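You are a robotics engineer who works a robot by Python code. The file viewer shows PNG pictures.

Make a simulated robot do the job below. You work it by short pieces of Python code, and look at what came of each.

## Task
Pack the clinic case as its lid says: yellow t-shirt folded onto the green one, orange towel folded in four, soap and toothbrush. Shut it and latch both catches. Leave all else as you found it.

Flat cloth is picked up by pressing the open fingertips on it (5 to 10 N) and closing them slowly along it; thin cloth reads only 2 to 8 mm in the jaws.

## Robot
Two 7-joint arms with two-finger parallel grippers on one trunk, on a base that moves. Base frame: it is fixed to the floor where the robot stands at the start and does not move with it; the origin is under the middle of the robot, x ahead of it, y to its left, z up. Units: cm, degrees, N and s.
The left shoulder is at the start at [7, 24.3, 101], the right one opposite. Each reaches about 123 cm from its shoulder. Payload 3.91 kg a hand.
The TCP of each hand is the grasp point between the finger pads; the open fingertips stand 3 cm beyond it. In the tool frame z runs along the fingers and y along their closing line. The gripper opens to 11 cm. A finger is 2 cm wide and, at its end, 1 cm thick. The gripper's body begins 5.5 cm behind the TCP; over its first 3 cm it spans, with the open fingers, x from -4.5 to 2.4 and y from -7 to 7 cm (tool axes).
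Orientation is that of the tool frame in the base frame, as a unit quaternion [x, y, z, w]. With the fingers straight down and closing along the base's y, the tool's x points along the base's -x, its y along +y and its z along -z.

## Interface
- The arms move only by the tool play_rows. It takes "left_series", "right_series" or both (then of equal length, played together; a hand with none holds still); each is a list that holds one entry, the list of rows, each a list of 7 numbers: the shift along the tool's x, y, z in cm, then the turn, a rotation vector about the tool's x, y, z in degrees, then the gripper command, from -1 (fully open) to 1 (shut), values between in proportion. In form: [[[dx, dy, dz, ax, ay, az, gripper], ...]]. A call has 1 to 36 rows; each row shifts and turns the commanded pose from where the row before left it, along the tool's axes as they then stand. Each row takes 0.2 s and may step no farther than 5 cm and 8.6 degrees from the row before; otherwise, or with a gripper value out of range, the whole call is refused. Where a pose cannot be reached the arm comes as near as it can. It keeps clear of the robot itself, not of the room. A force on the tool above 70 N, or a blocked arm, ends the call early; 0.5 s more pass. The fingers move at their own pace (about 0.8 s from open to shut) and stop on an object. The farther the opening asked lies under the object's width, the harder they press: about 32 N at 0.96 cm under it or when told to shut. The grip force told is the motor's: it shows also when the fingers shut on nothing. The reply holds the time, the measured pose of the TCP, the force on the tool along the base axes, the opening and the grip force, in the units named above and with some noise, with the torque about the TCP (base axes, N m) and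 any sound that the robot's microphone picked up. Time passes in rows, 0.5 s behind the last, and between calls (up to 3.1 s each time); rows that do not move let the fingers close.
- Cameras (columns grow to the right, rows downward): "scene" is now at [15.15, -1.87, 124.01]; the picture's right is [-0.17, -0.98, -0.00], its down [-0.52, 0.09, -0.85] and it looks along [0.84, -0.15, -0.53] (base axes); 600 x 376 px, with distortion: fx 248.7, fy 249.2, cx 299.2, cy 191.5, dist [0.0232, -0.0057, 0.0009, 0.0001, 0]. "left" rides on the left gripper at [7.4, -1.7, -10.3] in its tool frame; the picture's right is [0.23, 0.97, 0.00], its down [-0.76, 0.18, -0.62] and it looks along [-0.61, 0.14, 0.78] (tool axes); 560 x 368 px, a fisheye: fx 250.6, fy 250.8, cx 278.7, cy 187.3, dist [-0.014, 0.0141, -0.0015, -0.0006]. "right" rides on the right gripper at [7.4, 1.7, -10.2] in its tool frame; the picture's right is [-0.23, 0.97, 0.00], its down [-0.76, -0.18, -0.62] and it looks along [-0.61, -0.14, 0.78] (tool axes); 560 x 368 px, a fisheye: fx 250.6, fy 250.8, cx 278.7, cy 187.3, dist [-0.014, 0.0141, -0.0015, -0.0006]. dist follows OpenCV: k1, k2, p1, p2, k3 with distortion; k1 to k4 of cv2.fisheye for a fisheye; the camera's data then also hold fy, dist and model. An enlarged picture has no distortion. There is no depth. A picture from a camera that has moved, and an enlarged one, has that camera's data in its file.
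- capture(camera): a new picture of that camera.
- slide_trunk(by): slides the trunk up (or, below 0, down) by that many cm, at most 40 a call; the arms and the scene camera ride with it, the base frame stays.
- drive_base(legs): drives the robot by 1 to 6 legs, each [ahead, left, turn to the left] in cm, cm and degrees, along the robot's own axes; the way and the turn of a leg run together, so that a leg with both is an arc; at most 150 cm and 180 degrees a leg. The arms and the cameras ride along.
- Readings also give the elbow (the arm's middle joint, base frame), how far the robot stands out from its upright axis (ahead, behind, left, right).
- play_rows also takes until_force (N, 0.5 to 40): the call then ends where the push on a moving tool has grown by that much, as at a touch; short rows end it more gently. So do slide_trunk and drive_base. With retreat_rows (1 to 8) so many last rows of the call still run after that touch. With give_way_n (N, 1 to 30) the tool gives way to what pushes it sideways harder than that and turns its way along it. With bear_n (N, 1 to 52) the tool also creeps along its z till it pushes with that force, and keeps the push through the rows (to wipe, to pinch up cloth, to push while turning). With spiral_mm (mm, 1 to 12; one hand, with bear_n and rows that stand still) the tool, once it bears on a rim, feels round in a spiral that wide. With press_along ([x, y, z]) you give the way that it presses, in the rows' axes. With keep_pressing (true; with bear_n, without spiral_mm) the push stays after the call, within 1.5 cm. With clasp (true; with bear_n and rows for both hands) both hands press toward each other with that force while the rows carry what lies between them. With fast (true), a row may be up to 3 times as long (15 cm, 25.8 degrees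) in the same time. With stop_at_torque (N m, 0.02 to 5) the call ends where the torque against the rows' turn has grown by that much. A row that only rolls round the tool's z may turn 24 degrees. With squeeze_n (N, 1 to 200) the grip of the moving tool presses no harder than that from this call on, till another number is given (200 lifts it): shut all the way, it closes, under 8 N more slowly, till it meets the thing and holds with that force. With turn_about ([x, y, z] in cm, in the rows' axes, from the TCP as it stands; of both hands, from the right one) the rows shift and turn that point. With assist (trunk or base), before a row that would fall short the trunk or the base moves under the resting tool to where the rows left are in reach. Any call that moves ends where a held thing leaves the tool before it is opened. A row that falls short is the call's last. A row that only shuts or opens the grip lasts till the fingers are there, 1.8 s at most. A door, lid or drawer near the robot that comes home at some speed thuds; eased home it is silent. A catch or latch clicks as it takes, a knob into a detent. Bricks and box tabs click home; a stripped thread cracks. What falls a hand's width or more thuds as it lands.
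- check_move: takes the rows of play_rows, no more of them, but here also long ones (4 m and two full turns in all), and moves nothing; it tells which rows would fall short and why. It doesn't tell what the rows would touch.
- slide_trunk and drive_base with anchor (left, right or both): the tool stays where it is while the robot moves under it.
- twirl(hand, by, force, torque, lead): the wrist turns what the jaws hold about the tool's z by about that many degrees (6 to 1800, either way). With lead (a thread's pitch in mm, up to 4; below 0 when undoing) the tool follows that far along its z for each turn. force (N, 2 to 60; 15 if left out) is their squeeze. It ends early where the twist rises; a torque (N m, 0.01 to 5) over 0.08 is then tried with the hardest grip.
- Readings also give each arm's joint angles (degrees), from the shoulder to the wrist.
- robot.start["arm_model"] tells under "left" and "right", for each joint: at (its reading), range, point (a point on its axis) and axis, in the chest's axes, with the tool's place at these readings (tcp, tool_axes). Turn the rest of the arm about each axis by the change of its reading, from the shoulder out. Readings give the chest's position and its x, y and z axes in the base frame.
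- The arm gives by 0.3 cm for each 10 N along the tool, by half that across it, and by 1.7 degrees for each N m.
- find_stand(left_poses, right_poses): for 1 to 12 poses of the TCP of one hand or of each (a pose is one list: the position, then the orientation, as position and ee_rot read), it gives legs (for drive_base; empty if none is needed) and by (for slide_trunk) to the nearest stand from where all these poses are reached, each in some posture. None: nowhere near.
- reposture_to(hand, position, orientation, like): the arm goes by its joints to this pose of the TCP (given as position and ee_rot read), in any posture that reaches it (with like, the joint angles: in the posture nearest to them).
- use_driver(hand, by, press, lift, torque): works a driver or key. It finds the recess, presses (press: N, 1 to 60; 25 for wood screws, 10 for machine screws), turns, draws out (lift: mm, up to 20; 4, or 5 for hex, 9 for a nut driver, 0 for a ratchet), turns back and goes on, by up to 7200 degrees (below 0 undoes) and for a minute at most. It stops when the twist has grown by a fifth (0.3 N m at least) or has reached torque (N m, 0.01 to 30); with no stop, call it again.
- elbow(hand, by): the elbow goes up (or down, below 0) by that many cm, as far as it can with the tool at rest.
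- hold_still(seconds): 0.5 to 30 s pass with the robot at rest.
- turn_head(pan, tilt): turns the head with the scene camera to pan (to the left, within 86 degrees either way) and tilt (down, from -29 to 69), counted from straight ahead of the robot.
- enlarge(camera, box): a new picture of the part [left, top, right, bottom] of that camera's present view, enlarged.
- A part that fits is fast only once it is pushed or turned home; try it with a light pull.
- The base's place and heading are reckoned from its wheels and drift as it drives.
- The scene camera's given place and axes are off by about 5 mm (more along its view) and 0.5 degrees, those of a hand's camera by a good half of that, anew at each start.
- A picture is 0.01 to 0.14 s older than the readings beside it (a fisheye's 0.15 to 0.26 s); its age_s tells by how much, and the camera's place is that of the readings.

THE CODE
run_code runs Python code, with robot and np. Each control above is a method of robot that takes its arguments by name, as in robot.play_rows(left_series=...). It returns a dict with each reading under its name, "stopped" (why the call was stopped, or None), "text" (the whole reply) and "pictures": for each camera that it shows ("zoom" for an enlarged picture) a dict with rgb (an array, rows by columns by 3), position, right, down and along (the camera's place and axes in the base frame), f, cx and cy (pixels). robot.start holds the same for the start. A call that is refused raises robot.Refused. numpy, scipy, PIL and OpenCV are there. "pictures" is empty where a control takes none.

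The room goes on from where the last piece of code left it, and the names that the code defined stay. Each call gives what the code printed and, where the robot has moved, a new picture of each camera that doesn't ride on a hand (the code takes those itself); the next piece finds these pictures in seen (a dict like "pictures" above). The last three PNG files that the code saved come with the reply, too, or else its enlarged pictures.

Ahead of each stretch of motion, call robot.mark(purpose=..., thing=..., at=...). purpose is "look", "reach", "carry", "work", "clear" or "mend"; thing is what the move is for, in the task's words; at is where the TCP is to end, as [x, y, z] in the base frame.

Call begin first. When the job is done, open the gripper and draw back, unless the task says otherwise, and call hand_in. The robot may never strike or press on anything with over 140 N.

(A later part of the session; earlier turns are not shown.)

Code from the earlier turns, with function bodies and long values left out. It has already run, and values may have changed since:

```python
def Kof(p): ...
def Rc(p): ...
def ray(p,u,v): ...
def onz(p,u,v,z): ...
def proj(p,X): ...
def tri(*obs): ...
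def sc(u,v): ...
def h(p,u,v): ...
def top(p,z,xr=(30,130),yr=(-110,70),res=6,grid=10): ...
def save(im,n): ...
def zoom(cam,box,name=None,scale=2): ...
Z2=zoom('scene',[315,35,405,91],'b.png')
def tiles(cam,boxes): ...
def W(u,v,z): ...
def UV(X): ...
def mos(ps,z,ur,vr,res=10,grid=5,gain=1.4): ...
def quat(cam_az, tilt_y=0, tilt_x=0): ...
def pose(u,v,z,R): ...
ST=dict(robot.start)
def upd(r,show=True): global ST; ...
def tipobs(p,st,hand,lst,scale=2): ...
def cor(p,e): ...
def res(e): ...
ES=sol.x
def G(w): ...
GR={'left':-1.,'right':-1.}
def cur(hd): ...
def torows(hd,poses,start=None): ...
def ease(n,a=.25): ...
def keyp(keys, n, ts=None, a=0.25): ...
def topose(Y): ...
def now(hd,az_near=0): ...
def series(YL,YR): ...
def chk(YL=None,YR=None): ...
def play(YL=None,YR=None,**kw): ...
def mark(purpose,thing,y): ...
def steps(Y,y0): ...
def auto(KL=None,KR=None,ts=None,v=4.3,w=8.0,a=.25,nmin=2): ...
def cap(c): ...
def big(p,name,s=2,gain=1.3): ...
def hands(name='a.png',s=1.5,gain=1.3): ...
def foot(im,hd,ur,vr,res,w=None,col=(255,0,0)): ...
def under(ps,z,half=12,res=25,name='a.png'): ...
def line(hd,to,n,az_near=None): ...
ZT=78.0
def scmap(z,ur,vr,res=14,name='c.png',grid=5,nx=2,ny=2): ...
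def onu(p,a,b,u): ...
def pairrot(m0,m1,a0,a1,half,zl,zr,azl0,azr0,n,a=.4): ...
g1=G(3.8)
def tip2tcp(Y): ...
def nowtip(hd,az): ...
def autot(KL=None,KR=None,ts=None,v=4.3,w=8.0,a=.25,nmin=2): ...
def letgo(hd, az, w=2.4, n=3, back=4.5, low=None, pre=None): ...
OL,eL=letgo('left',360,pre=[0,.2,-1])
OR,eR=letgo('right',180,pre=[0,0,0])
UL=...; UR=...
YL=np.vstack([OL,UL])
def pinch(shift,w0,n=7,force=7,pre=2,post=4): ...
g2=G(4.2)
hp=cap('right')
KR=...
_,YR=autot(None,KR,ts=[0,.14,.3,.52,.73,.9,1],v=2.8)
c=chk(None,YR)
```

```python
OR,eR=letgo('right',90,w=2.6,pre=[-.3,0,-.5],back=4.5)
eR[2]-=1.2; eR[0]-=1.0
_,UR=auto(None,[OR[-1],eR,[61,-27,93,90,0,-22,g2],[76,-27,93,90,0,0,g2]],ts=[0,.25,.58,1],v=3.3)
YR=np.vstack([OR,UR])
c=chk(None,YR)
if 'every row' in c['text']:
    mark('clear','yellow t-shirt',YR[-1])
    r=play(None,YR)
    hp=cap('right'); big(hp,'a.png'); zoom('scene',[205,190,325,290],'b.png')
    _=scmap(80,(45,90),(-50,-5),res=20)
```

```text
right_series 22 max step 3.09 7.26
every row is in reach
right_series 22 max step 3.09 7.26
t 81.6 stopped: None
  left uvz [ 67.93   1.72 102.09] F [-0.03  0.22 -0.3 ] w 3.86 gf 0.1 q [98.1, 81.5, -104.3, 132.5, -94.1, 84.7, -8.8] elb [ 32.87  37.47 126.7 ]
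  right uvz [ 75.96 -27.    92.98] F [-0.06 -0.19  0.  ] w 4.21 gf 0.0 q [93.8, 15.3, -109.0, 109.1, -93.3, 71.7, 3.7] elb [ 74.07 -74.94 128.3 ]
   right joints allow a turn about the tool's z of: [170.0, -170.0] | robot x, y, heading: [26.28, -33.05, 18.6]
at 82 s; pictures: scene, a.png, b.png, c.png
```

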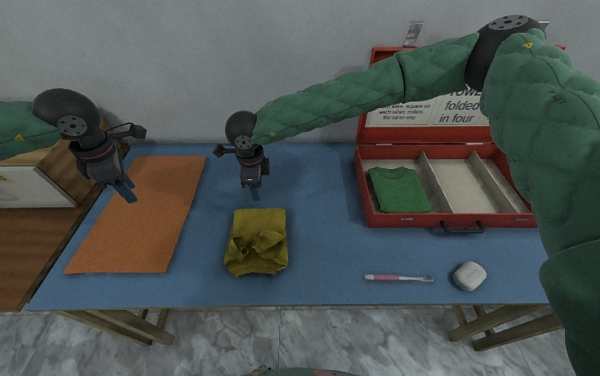

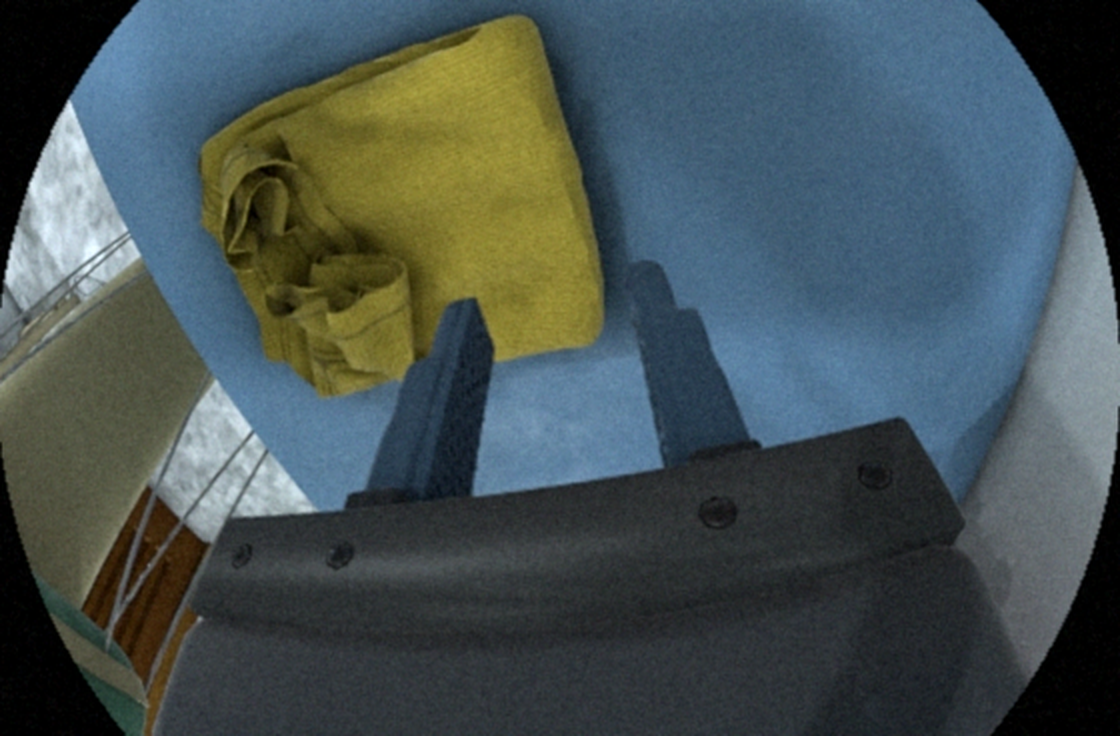

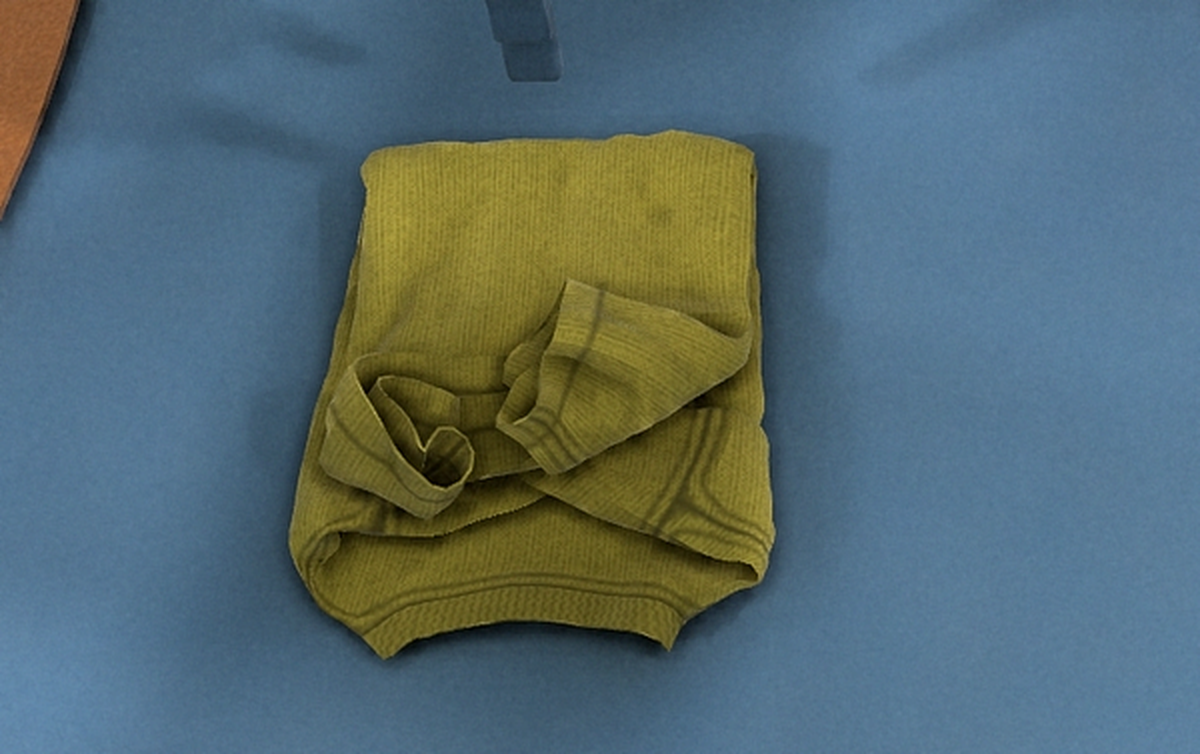

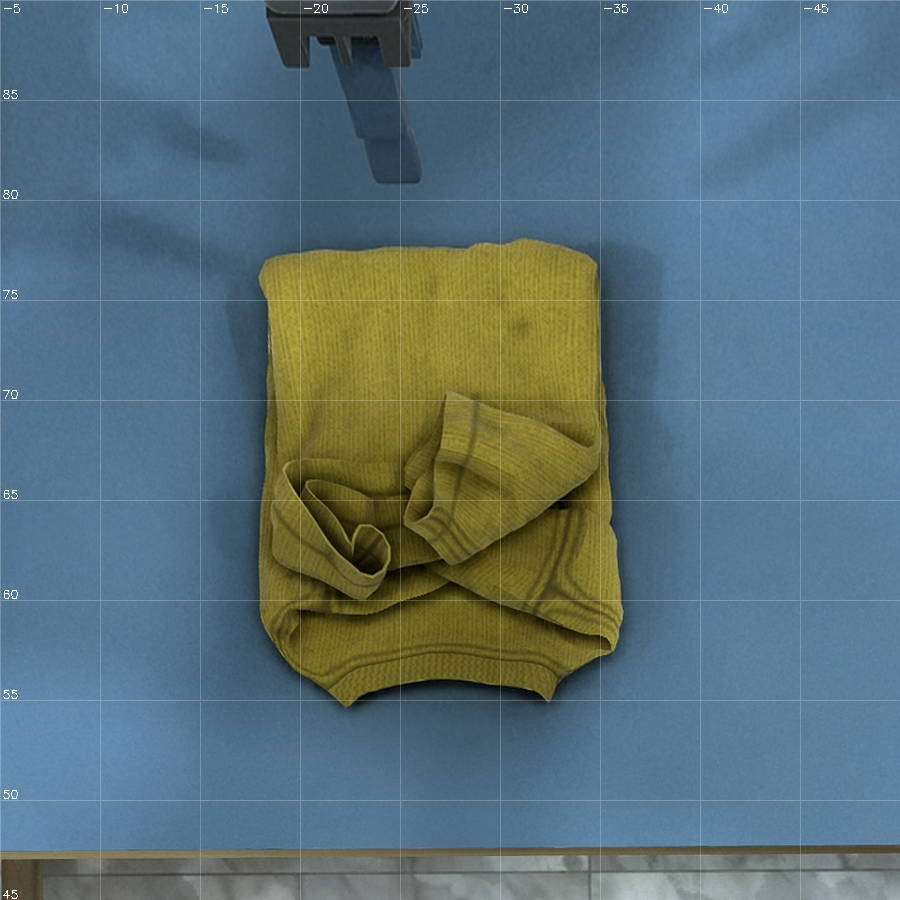

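```python
sN=cor(zoom('scene',[205,190,325,290]),ES); rN=zoom('right',[90,0,330,210],'a.png')
def z2(p,a,b,s=2): return (p,(a+.5)/s-.5,(b+.5)/s-.5)
def T3(*o):
    X,e=tri(*o); return UV(X),e
print('dogear corner',T3(z2(sN,568,281),z2(hp,408,262)))
print('dark spot',T3(z2(sN,660,214),z2(hp,520,300)))
# lid: corners from the two stands
zl0=cor(Z2,ES)
l1=cor(zoom('scene',[360,10,480,85],'b.png'),ES)
save(mos(hp,79.5,(50,90),(-45,-10),res=20),'c.png')
def lean(az,du,dv):
    # tilt angles that lean the hand's body by du degrees toward +u and dv degrees toward +v
    z=np.array([-np.tan(np.radians(du)),-np.tan(np.radians(dv)),-1.]); z/=np.linalg.norm(z)
    a=np.radians(az); x=np.array([np.cos(a),np.sin(a),0]); y=np.cross([0,0,-1],x)
    tx=-np.degrees(np.arcsin(z@y)); ty=np.degrees(np.arctan2(z@x,-z[2])); return [az,ty,tx]
print(UV(quat(*lean(80,13,14)).apply([0,0,1])))
for azo in(90,80,72):
    KL=tip2tcp([[72,-10,95]+lean(0,5,10)+[g2],[76,-21,86]+lean(azo,13,14)+[g2],[76,-21,79]+lean(azo,13,14)+[g2],[70,-21,103]+lean(azo,0,14)+[g2],[80,-69,108]+lean(azo,-10,14)+[g2],[101,-69,101]+lean(azo,-20,14)+[g2],[79,-69,81.5]+lean(azo,-20,14)+[g2]])
    KR=tip2tcp([[76,-34,90]+lean(0,5,-10)+[g2],[76,-31.7,86]+lean(-azo,13,-14)+[g2],[76,-31.7,79]+lean(-azo,13,-14)+[g2],[70,-31.7,103]+lean(-azo,0,-14)+[g2],[80,-79.7,108]+lean(-azo,-10,-14)+[g2],[101,-79.7,101]+lean(-azo,-20,-14)+[g2],[79,-79.7,81.5]+lean(-azo,-20,-14)+[g2]])
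    print(azo); chk(KL,KR)
```

```text
dogear corner (array([ 68.75, -27.73,  82.53]), [0.11, 0.11])
dark spot (array([ 72.92, -31.31,  81.43]), [0.26, 0.26])
[-0.22 -0.24 -0.95]
90
left_series 7 max step 49.19 88.86
right_series 7 max step 49.17 90.97
every row is in reach
80
left_series 7 max step 49.19 79.07
right_series 7 max step 49.17 90.97
every row is in reach
72
left_series 7 max step 49.19 71.36
right_series 7 max step 49.17 90.97
every row is in reach
at 82 s; pictures: scene, a.png, b.png, c.png
```

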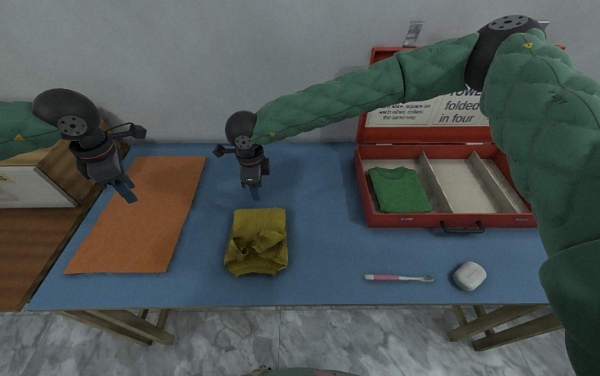

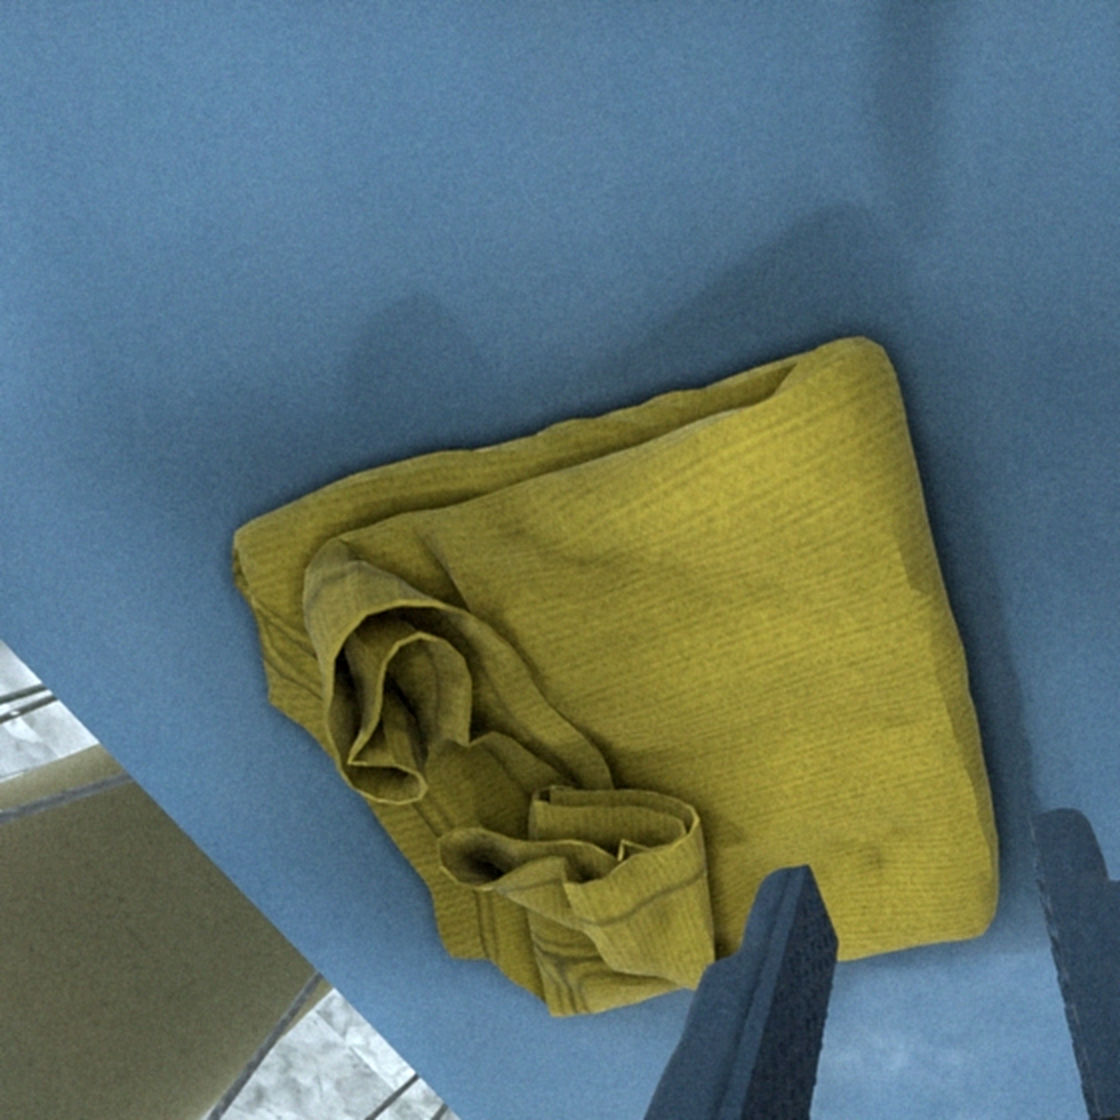

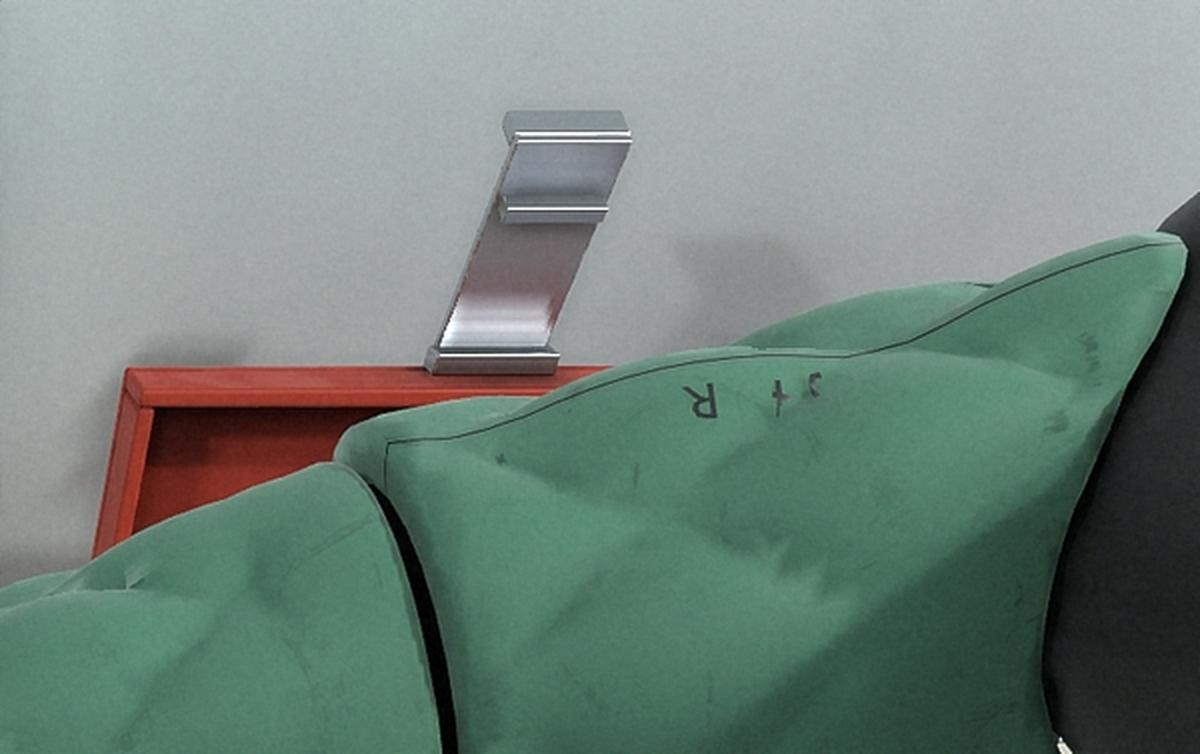

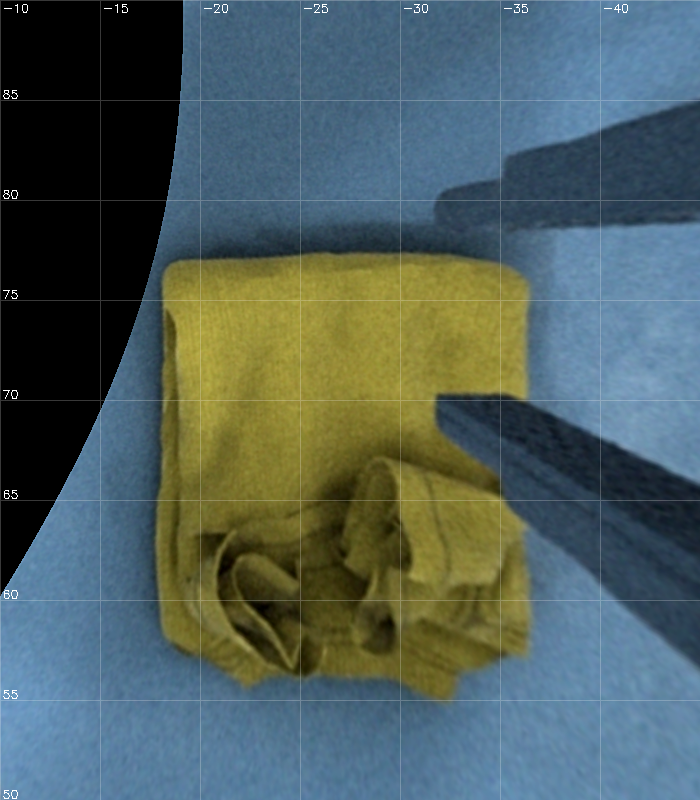

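```python
print(ST['time_s'],np.array(now('left',300)),np.array(now('right',90)))
print('catch tip L',T3(z2(zl0,160,97),z2(l1,514,138)),T3(z2(zl0,252,97),z2(l1,632,138)))
print('catch hook',T3(z2(zl0,172,160),z2(l1,505,210)),T3(z2(zl0,249,160),z2(l1,608,210)))
print('catch base',T3(z2(zl0,132,320),z2(l1,436,358)),T3(z2(zl0,232,318),z2(l1,559,358)))
print('catch lip back',T3(z2(zl0,138,86),z2(l1,505,112)))
big(cap('scene'),'a.png')
```

```text
81.6 [ 67.93   1.72 102.09 300.03  -0.3    0.13   0.31] [ 75.96 -27.    92.98  89.95  -0.05  -0.32   0.24]
catch tip L (array([107.64, -69.94, 123.61]), [0.02, 0.02]) (array([107.63, -73.16, 123.6 ]), [0.0, 0.0])
catch hook (array([107.08, -70.07, 122.04]), [0.0, 0.0]) (array([107.32, -72.99, 121.99]), [0.03, 0.03])
catch base (array([108.43, -69.85, 117.85]), [0.04, 0.04]) (array([108.45, -73.48, 117.81]), [0.0, 0.0])
catch lip back (array([108.82, -69.95, 123.88]), [0.01, 0.01])
at 82 s; pictures: a.png
```

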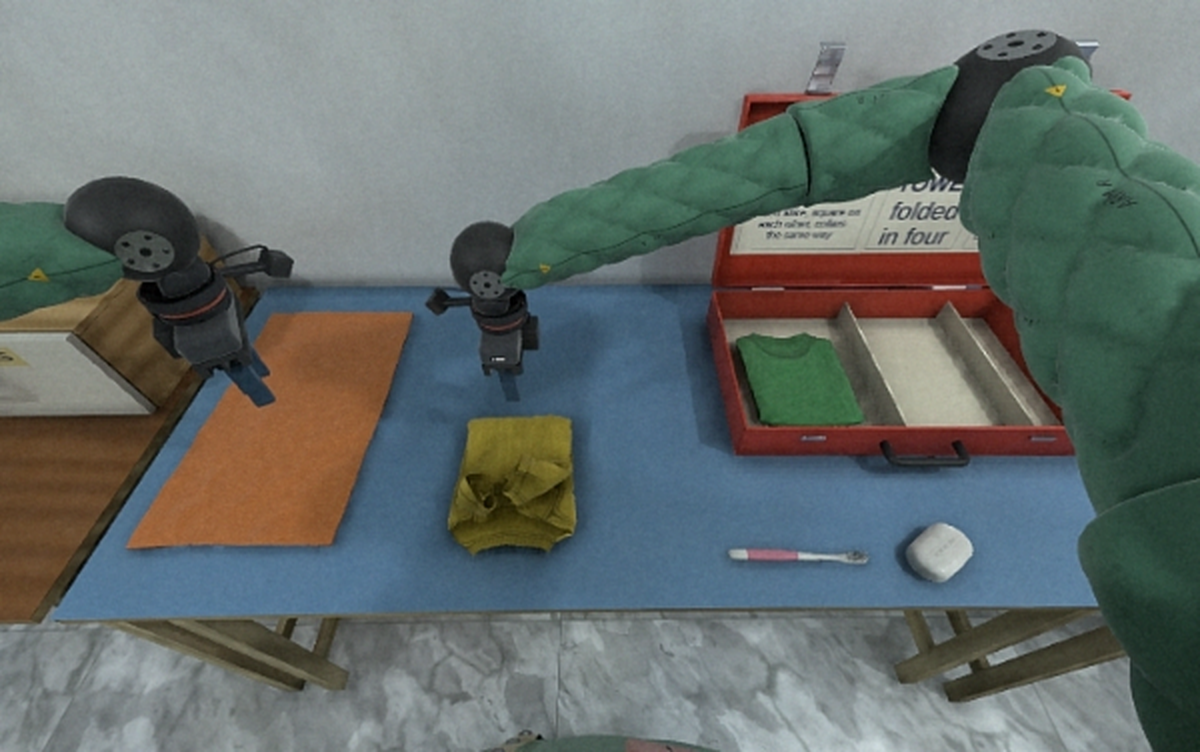

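```python
g3=G(4.6)
KL=[nowtip('left',-60),[73,-9,92]+lean(25,7,8)+[g3],[76.3,-19.5,86]+lean(80,12,13)+[g3],[76.4,-20.3,83.3]+lean(90,13,14)+[g3]]
KR=[nowtip('right',90),[76.3,-32,89]+lean(-15,7,-8)+[g3],[76.4,-33,85.5]+lean(-78,12,-13)+[g3],[76.4,-32.4,83.3]+lean(-90,13,-14)+[g3]]
YL,YR=autot(KL,KR,ts=[0,.56,.91,1],v=3.5,w=8.3,a=.15)
c=chk(YL,YR)
if 'every row' in c['text']:
    mark('reach','yellow t-shirt',YR[-1])
    r=play(YL,YR)
    HP=hands('b.png')
    under([('left',HP[0]),('right',HP[1])],80)
    print(np.array(nowtip('left',90)),np.array(nowtip('right',-90)))
```

```text
left_series 27 max step 1.75 7.0
right_series 27 max step 0.81 8.15
every row is in reach
left_series 27 max step 1.75 7.0
right_series 27 max step 0.81 8.15
t 87.3 stopped: None
  left uvz [ 76.99 -19.61  86.16] F [-0.57  0.51 -0.2 ] w 4.46 gf 0.0 q [84.1, 53.1, -107.0, 114.4, -83.7, 66.0, 145.3] elb [ 56.3   25.58 121.2 ]
  right uvz [ 77.13 -33.09  86.21] F [ 0.16 -0.16 -0.4 ] w 4.51 gf 0.0 q [86.9, 25.3, -109.8, 106.9, -83.1, 59.0, 164.9] elb [ 71.32 -84.04 122.  ]
   left joints allow a turn about the tool's z of: [310.0, -30.0] | right joints allow a turn about the tool's z of: [10.0, -330.0] | robot x, y, heading: [26.28, -33.05, 18.6]
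[ 76.31 -20.33  83.33  89.94 -14.2   13.02   0.16] [ 76.48 -32.37  83.37 -89.96 -14.25 -12.67   0.16]
at 87 s; pictures: scene, b.png, a.png
```

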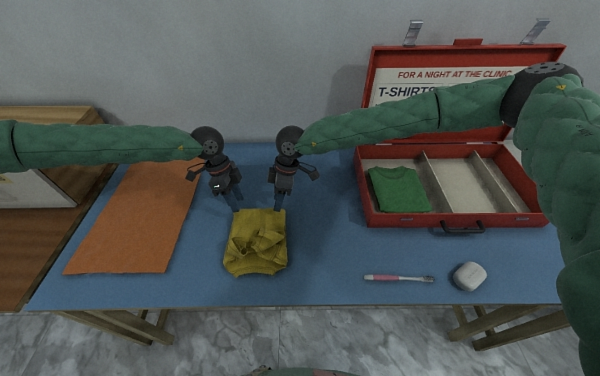

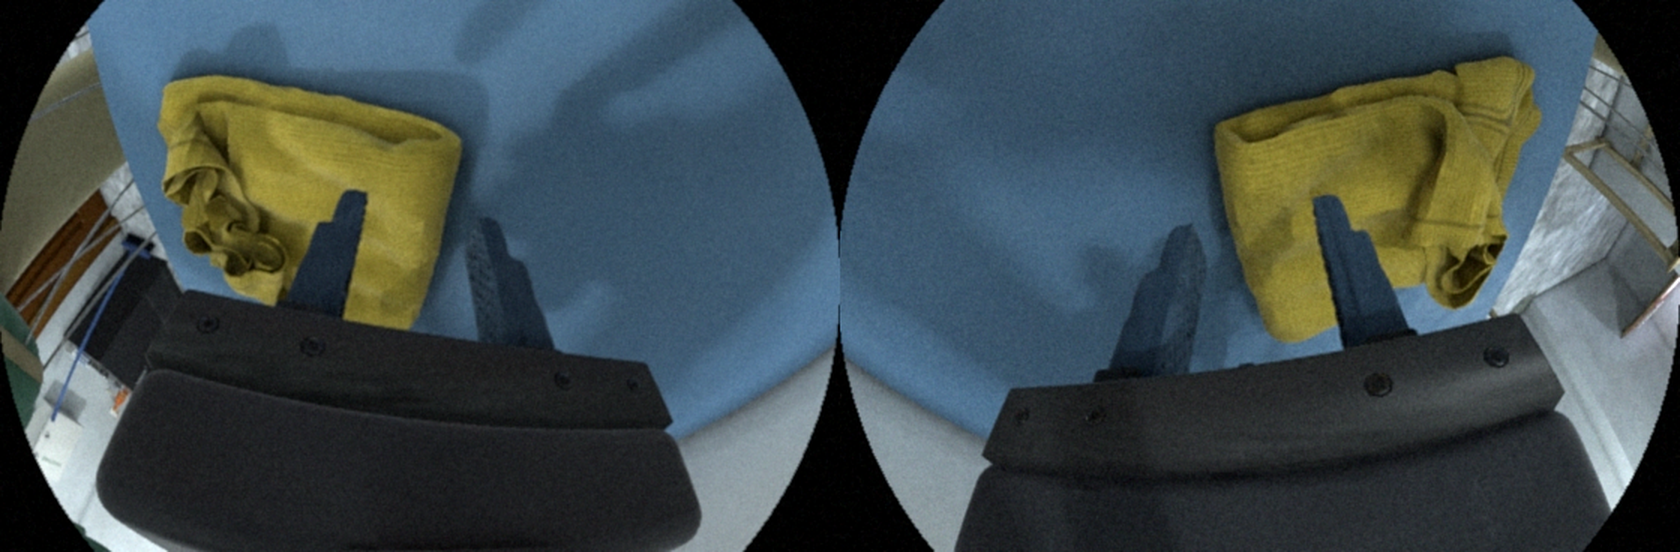

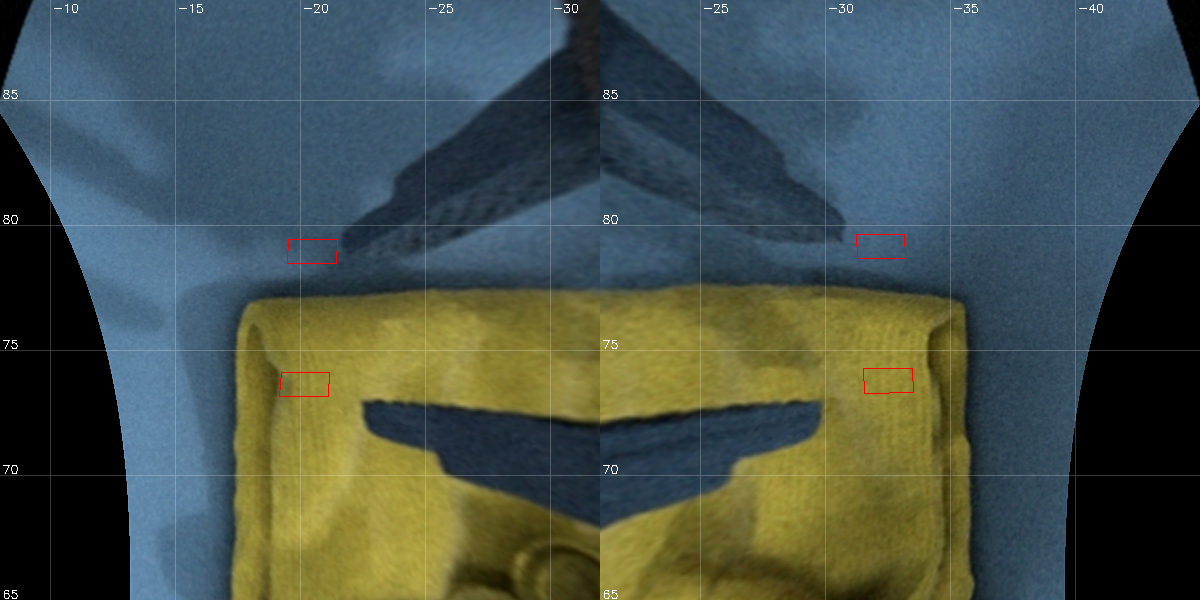

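```python
YL,YR=autot([nowtip('left',90),[75.6,-21,81.5]+lean(90,13,14)+[g3],[75.5,-21,79.3]+lean(90,13,14)+[g3]],[nowtip('right',-90),[75.8,-32,81.5]+lean(-90,13,-14)+[g3],[75.7,-32,79.3]+lean(-90,13,-14)+[g3]],v=.8)
mark('reach','yellow t-shirt',YR[-1])
r=play(YL,YR,until_force=4)
HP=hands('b.png')
print(np.array(nowtip('left',90)),np.array(nowtip('right',-90)))
```

```text
left_series 7 max step 0.78 0.2
right_series 7 max step 0.78 0.12
t 89.6 stopped: None
  left uvz [ 76.22 -20.36  82.14] F [-0.41  0.35  0.1 ] w 4.46 gf 0.0 q [81.1, 51.8, -108.0, 113.6, -87.4, 63.3, 146.9] elb [ 56.96  24.72 119.2 ]
  right uvz [ 76.25 -32.68  82.09] F [ 0.25 -0.19 -0.3 ] w 4.51 gf 0.0 q [84.2, 24.3, -111.2, 105.6, -86.0, 57.0, 165.3] elb [ 71.42 -83.12 119.4 ]
   left joints allow a turn about the tool's z of: [310.0, -20.0] | right joints allow a turn about the tool's z of: [10.0, -330.0] | robot x, y, heading: [26.28, -33.05, 18.6]
[ 75.57 -21.06  79.29  90.22 -13.75  12.48   0.16] [ 75.59 -31.96  79.25 -89.96 -14.19 -12.76   0.16]
at 90 s; pictures: scene, b.png
```

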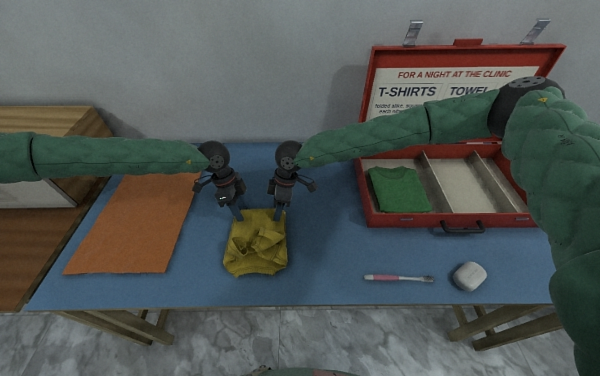

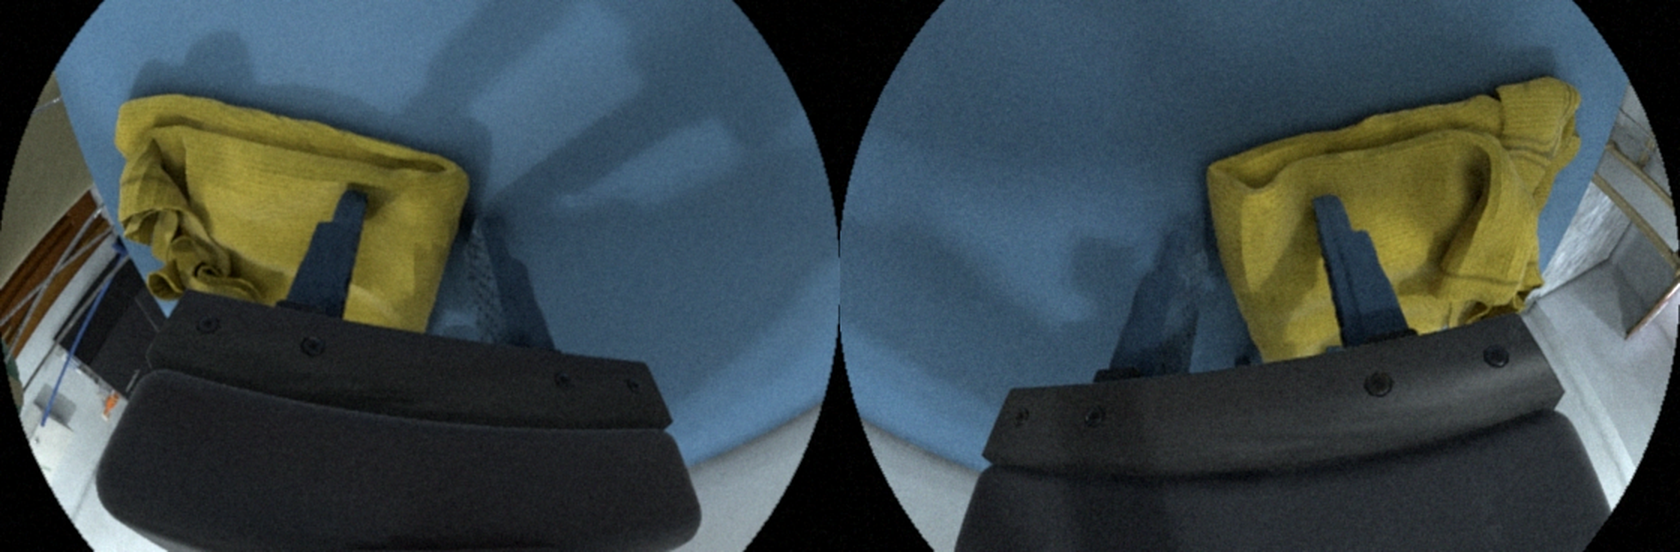

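```python
mark('work','yellow t-shirt',[74.3,-32.7,81.7])
r=pinch({'left':(-1.8,0),'right':(-1.8,0)},4.6,n=8,force=6,pre=4)
HP=hands('b.png')
print(np.array(nowtip('left',90)),np.array(nowtip('right',-90)))
z1=zoom('left',[200,60,380,220],'a.png',1); z2_=zoom('right',[180,60,360,220],'c.png',1)
```

```text
t 92.9 stopped: None
  left uvz [ 74.32 -20.47  81.75] F [ 1.39 -0.89  5.5 ] w 0.78 gf 30.8 q [80.4, 52.6, -108.2, 115.7, -88.9, 62.7, 148.4] elb [ 56.2   25.29 118.8 ]
  right uvz [ 74.44 -32.48  81.77] F [ 1.64 -0.13  5.6 ] w 0.73 gf 28.9 q [84.0, 24.1, -111.7, 107.3, -87.2, 56.8, 167.5] elb [ 71.36 -82.99 119.2 ]
   left joints allow a turn about the tool's z of: [320.0, -20.0] | right joints allow a turn about the tool's z of: [30.0, -330.0] | robot x, y, heading: [26.28, -33.05, 18.6]
[ 73.68 -21.18  78.91  90.24 -14.    12.44   1.  ] [ 73.76 -31.79  78.93 -90.03 -13.72 -13.     1.  ]
at 93 s; pictures: scene, b.png, a.png, c.png
```

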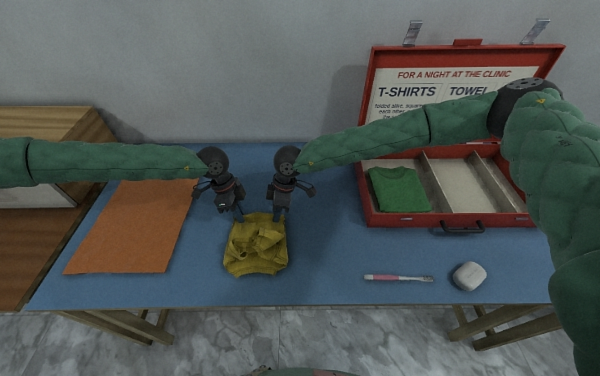

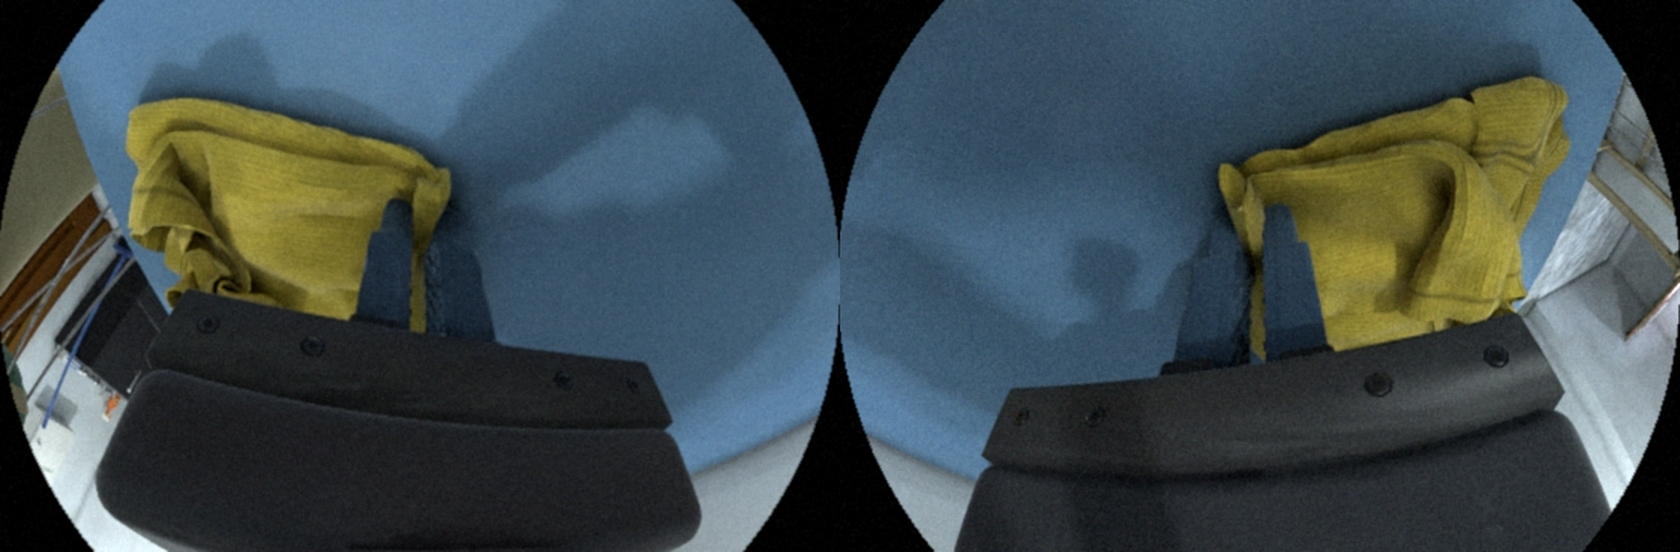

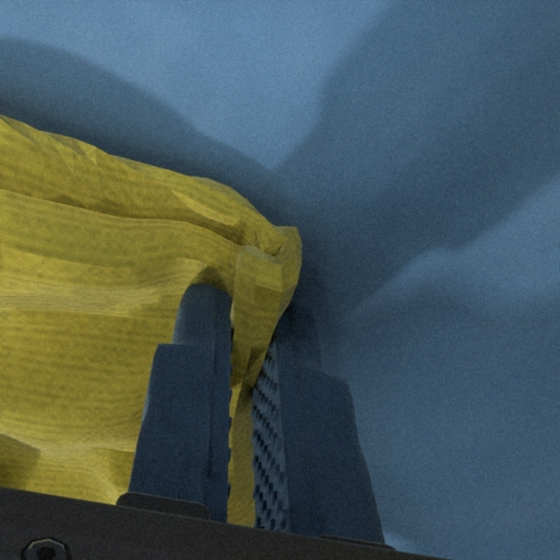

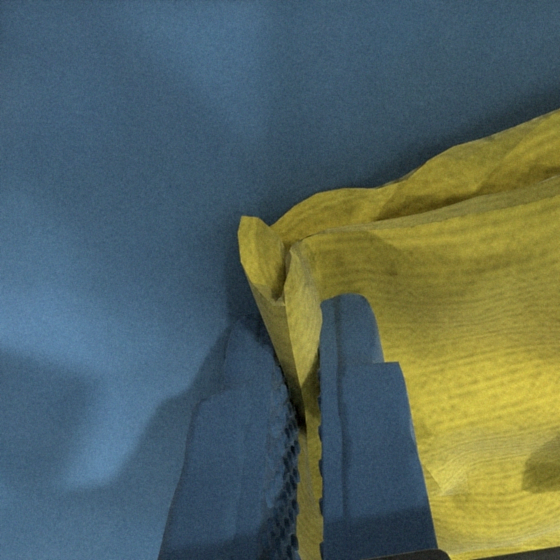

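```python
def pairkeys(keys,half,out=14):
    # keys: (u,v,z,du) of the point between both fingertips
    KL=[[u,v+half,z]+lean(90,du,out)+[1] for u,v,z,du in keys]; KR=[[u,v-half,z]+lean(-90,du,-out)+[1] for u,v,z,du in keys]
    return KL,KR
HALF=5.35
KL,KR=pairkeys([(71.5,-26.5,88,8),(70.5,-27,100,0),(74,-38,109,-5)],HALF)
YL,YR=autot([nowtip('left',90)]+KL,[nowtip('right',-90)]+KR,ts=[0,.26,.58,1],v=2.8)
c=chk(YL,YR)
if 'every row' in c['text']:
    mark('carry','yellow t-shirt',YR[-1])
    r=play(YL,YR)
    HP=hands('b.png')
    zz=cor(zoom('scene',[215,100,375,230],'a.png'),ES)
```

```text
left_series 19 max step 2.75 1.8
right_series 19 max step 2.75 1.8
every row is in reach
left_series 19 max step 2.75 1.8
right_series 19 max step 2.75 1.8
t 97.2 stopped: None
  left uvz [ 73.56 -32.02 111.67] F [-0.38 -0.19 -0.4 ] w 0.73 gf 28.9 q [100.7, 46.8, -95.9, 129.4, -86.5, 72.4, 173.0] elb [ 60.37  21.36 132.9 ]
  right uvz [ 73.55 -44.21 111.6 ] F [ 0.32  0.63 -0.6 ] w 0.7 gf 28.3 q [140.1, 24.3, -141.1, 128.4, -62.0, 32.8, 162.7] elb [ 55.45 -84.18 162.6 ]
   left joints allow a turn about the tool's z of: [340.0, 0.0] | right joints allow a turn about the tool's z of: [20.0, -340.0] | robot x, y, heading: [26.28, -33.05, 18.6]
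at 98 s; pictures: scene, b.png, a.png
```

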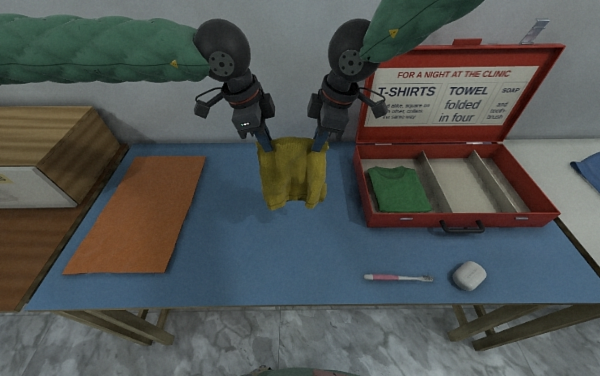

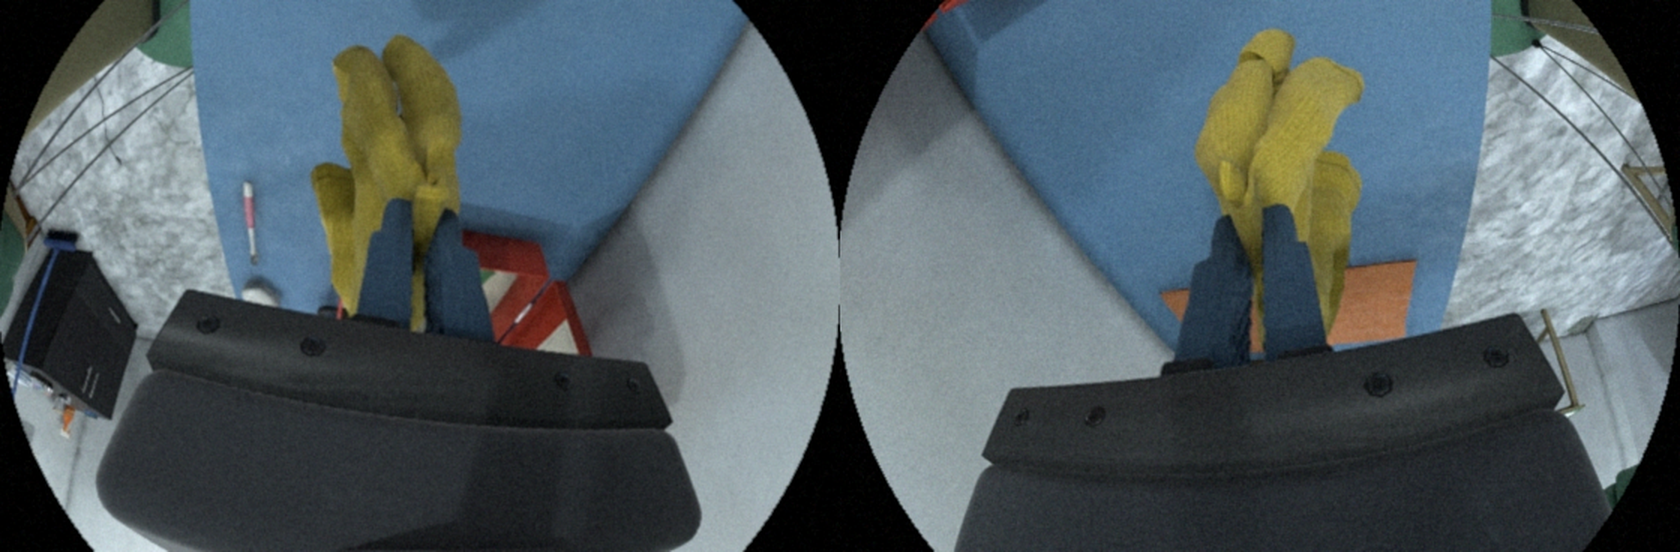

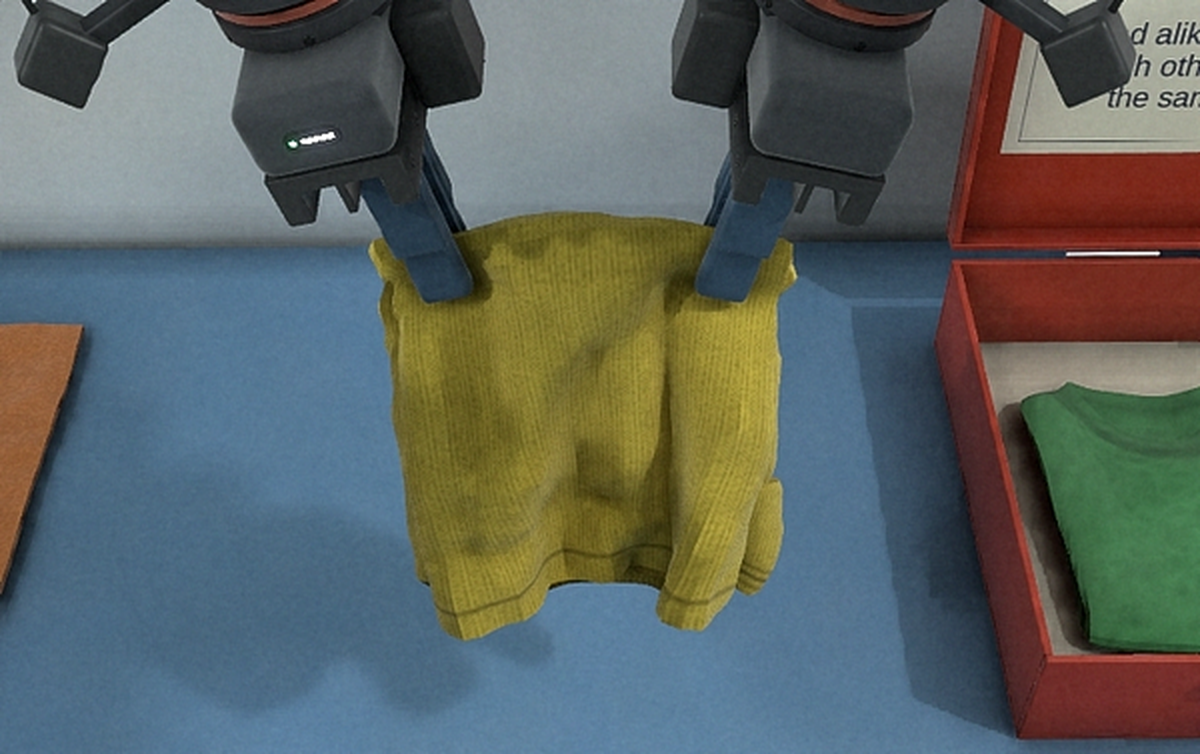

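```python
VC=-74.4
KL,KR=pairkeys([(84,-58,111,-13),(94.5,VC+1.5,110,-19),(97.5,VC,106,-20),(98.3,VC,102.8,-20)],HALF)
YL,YR=autot([nowtip('left',90)]+KL,[nowtip('right',-90)]+KR,ts=[0,.38,.75,.9,1],v=2.7,a=.3)
c=chk(YL,YR)
if 'every row' in c['text']:
    mark('carry','yellow t-shirt',YR[-1])
    r=play(YL,YR)
    HP=hands('b.png')
    zz=cor(zoom('scene',[335,90,465,225],'a.png'),ES)
    print(np.array(nowtip('left',90)),np.array(nowtip('right',-90)))
```

```text
left_series 29 max step 2.67 0.95
right_series 29 max step 2.67 0.93
every row is in reach
left_series 29 max step 2.67 0.95
right_series 29 max step 2.67 0.93
t 105.9 stopped: None
  left uvz [ 97.35 -68.31 105.5 ] F [-0.29 -0.54 -0.4 ] w 0.7 gf 28.1 q [119.4, -8.3, -132.4, 81.5, -66.6, 36.3, 171.2] elb [ 68.67 -26.07 149.7 ]
  right uvz [ 97.25 -80.46 105.68] F [ 0.67  1.36 -0.7 ] w 0.7 gf 27.3 q [114.2, 60.9, -123.8, 101.8, -82.9, 51.6, 129.2] elb [  48.23 -109.71  135.8 ]
   left joints allow a turn about the tool's z of: [340.0, -20.0] | right joints allow a turn about the tool's z of: [50.0, -300.0] | robot x, y, heading: [26.28, -33.05, 18.6]
[ 98.35 -68.98 102.75  90.18 -13.84 -19.43   1.  ] [ 98.26 -79.79 102.94 -89.91 -13.78  19.71   1.  ]
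at 106 s; pictures: scene, b.png, a.png
```

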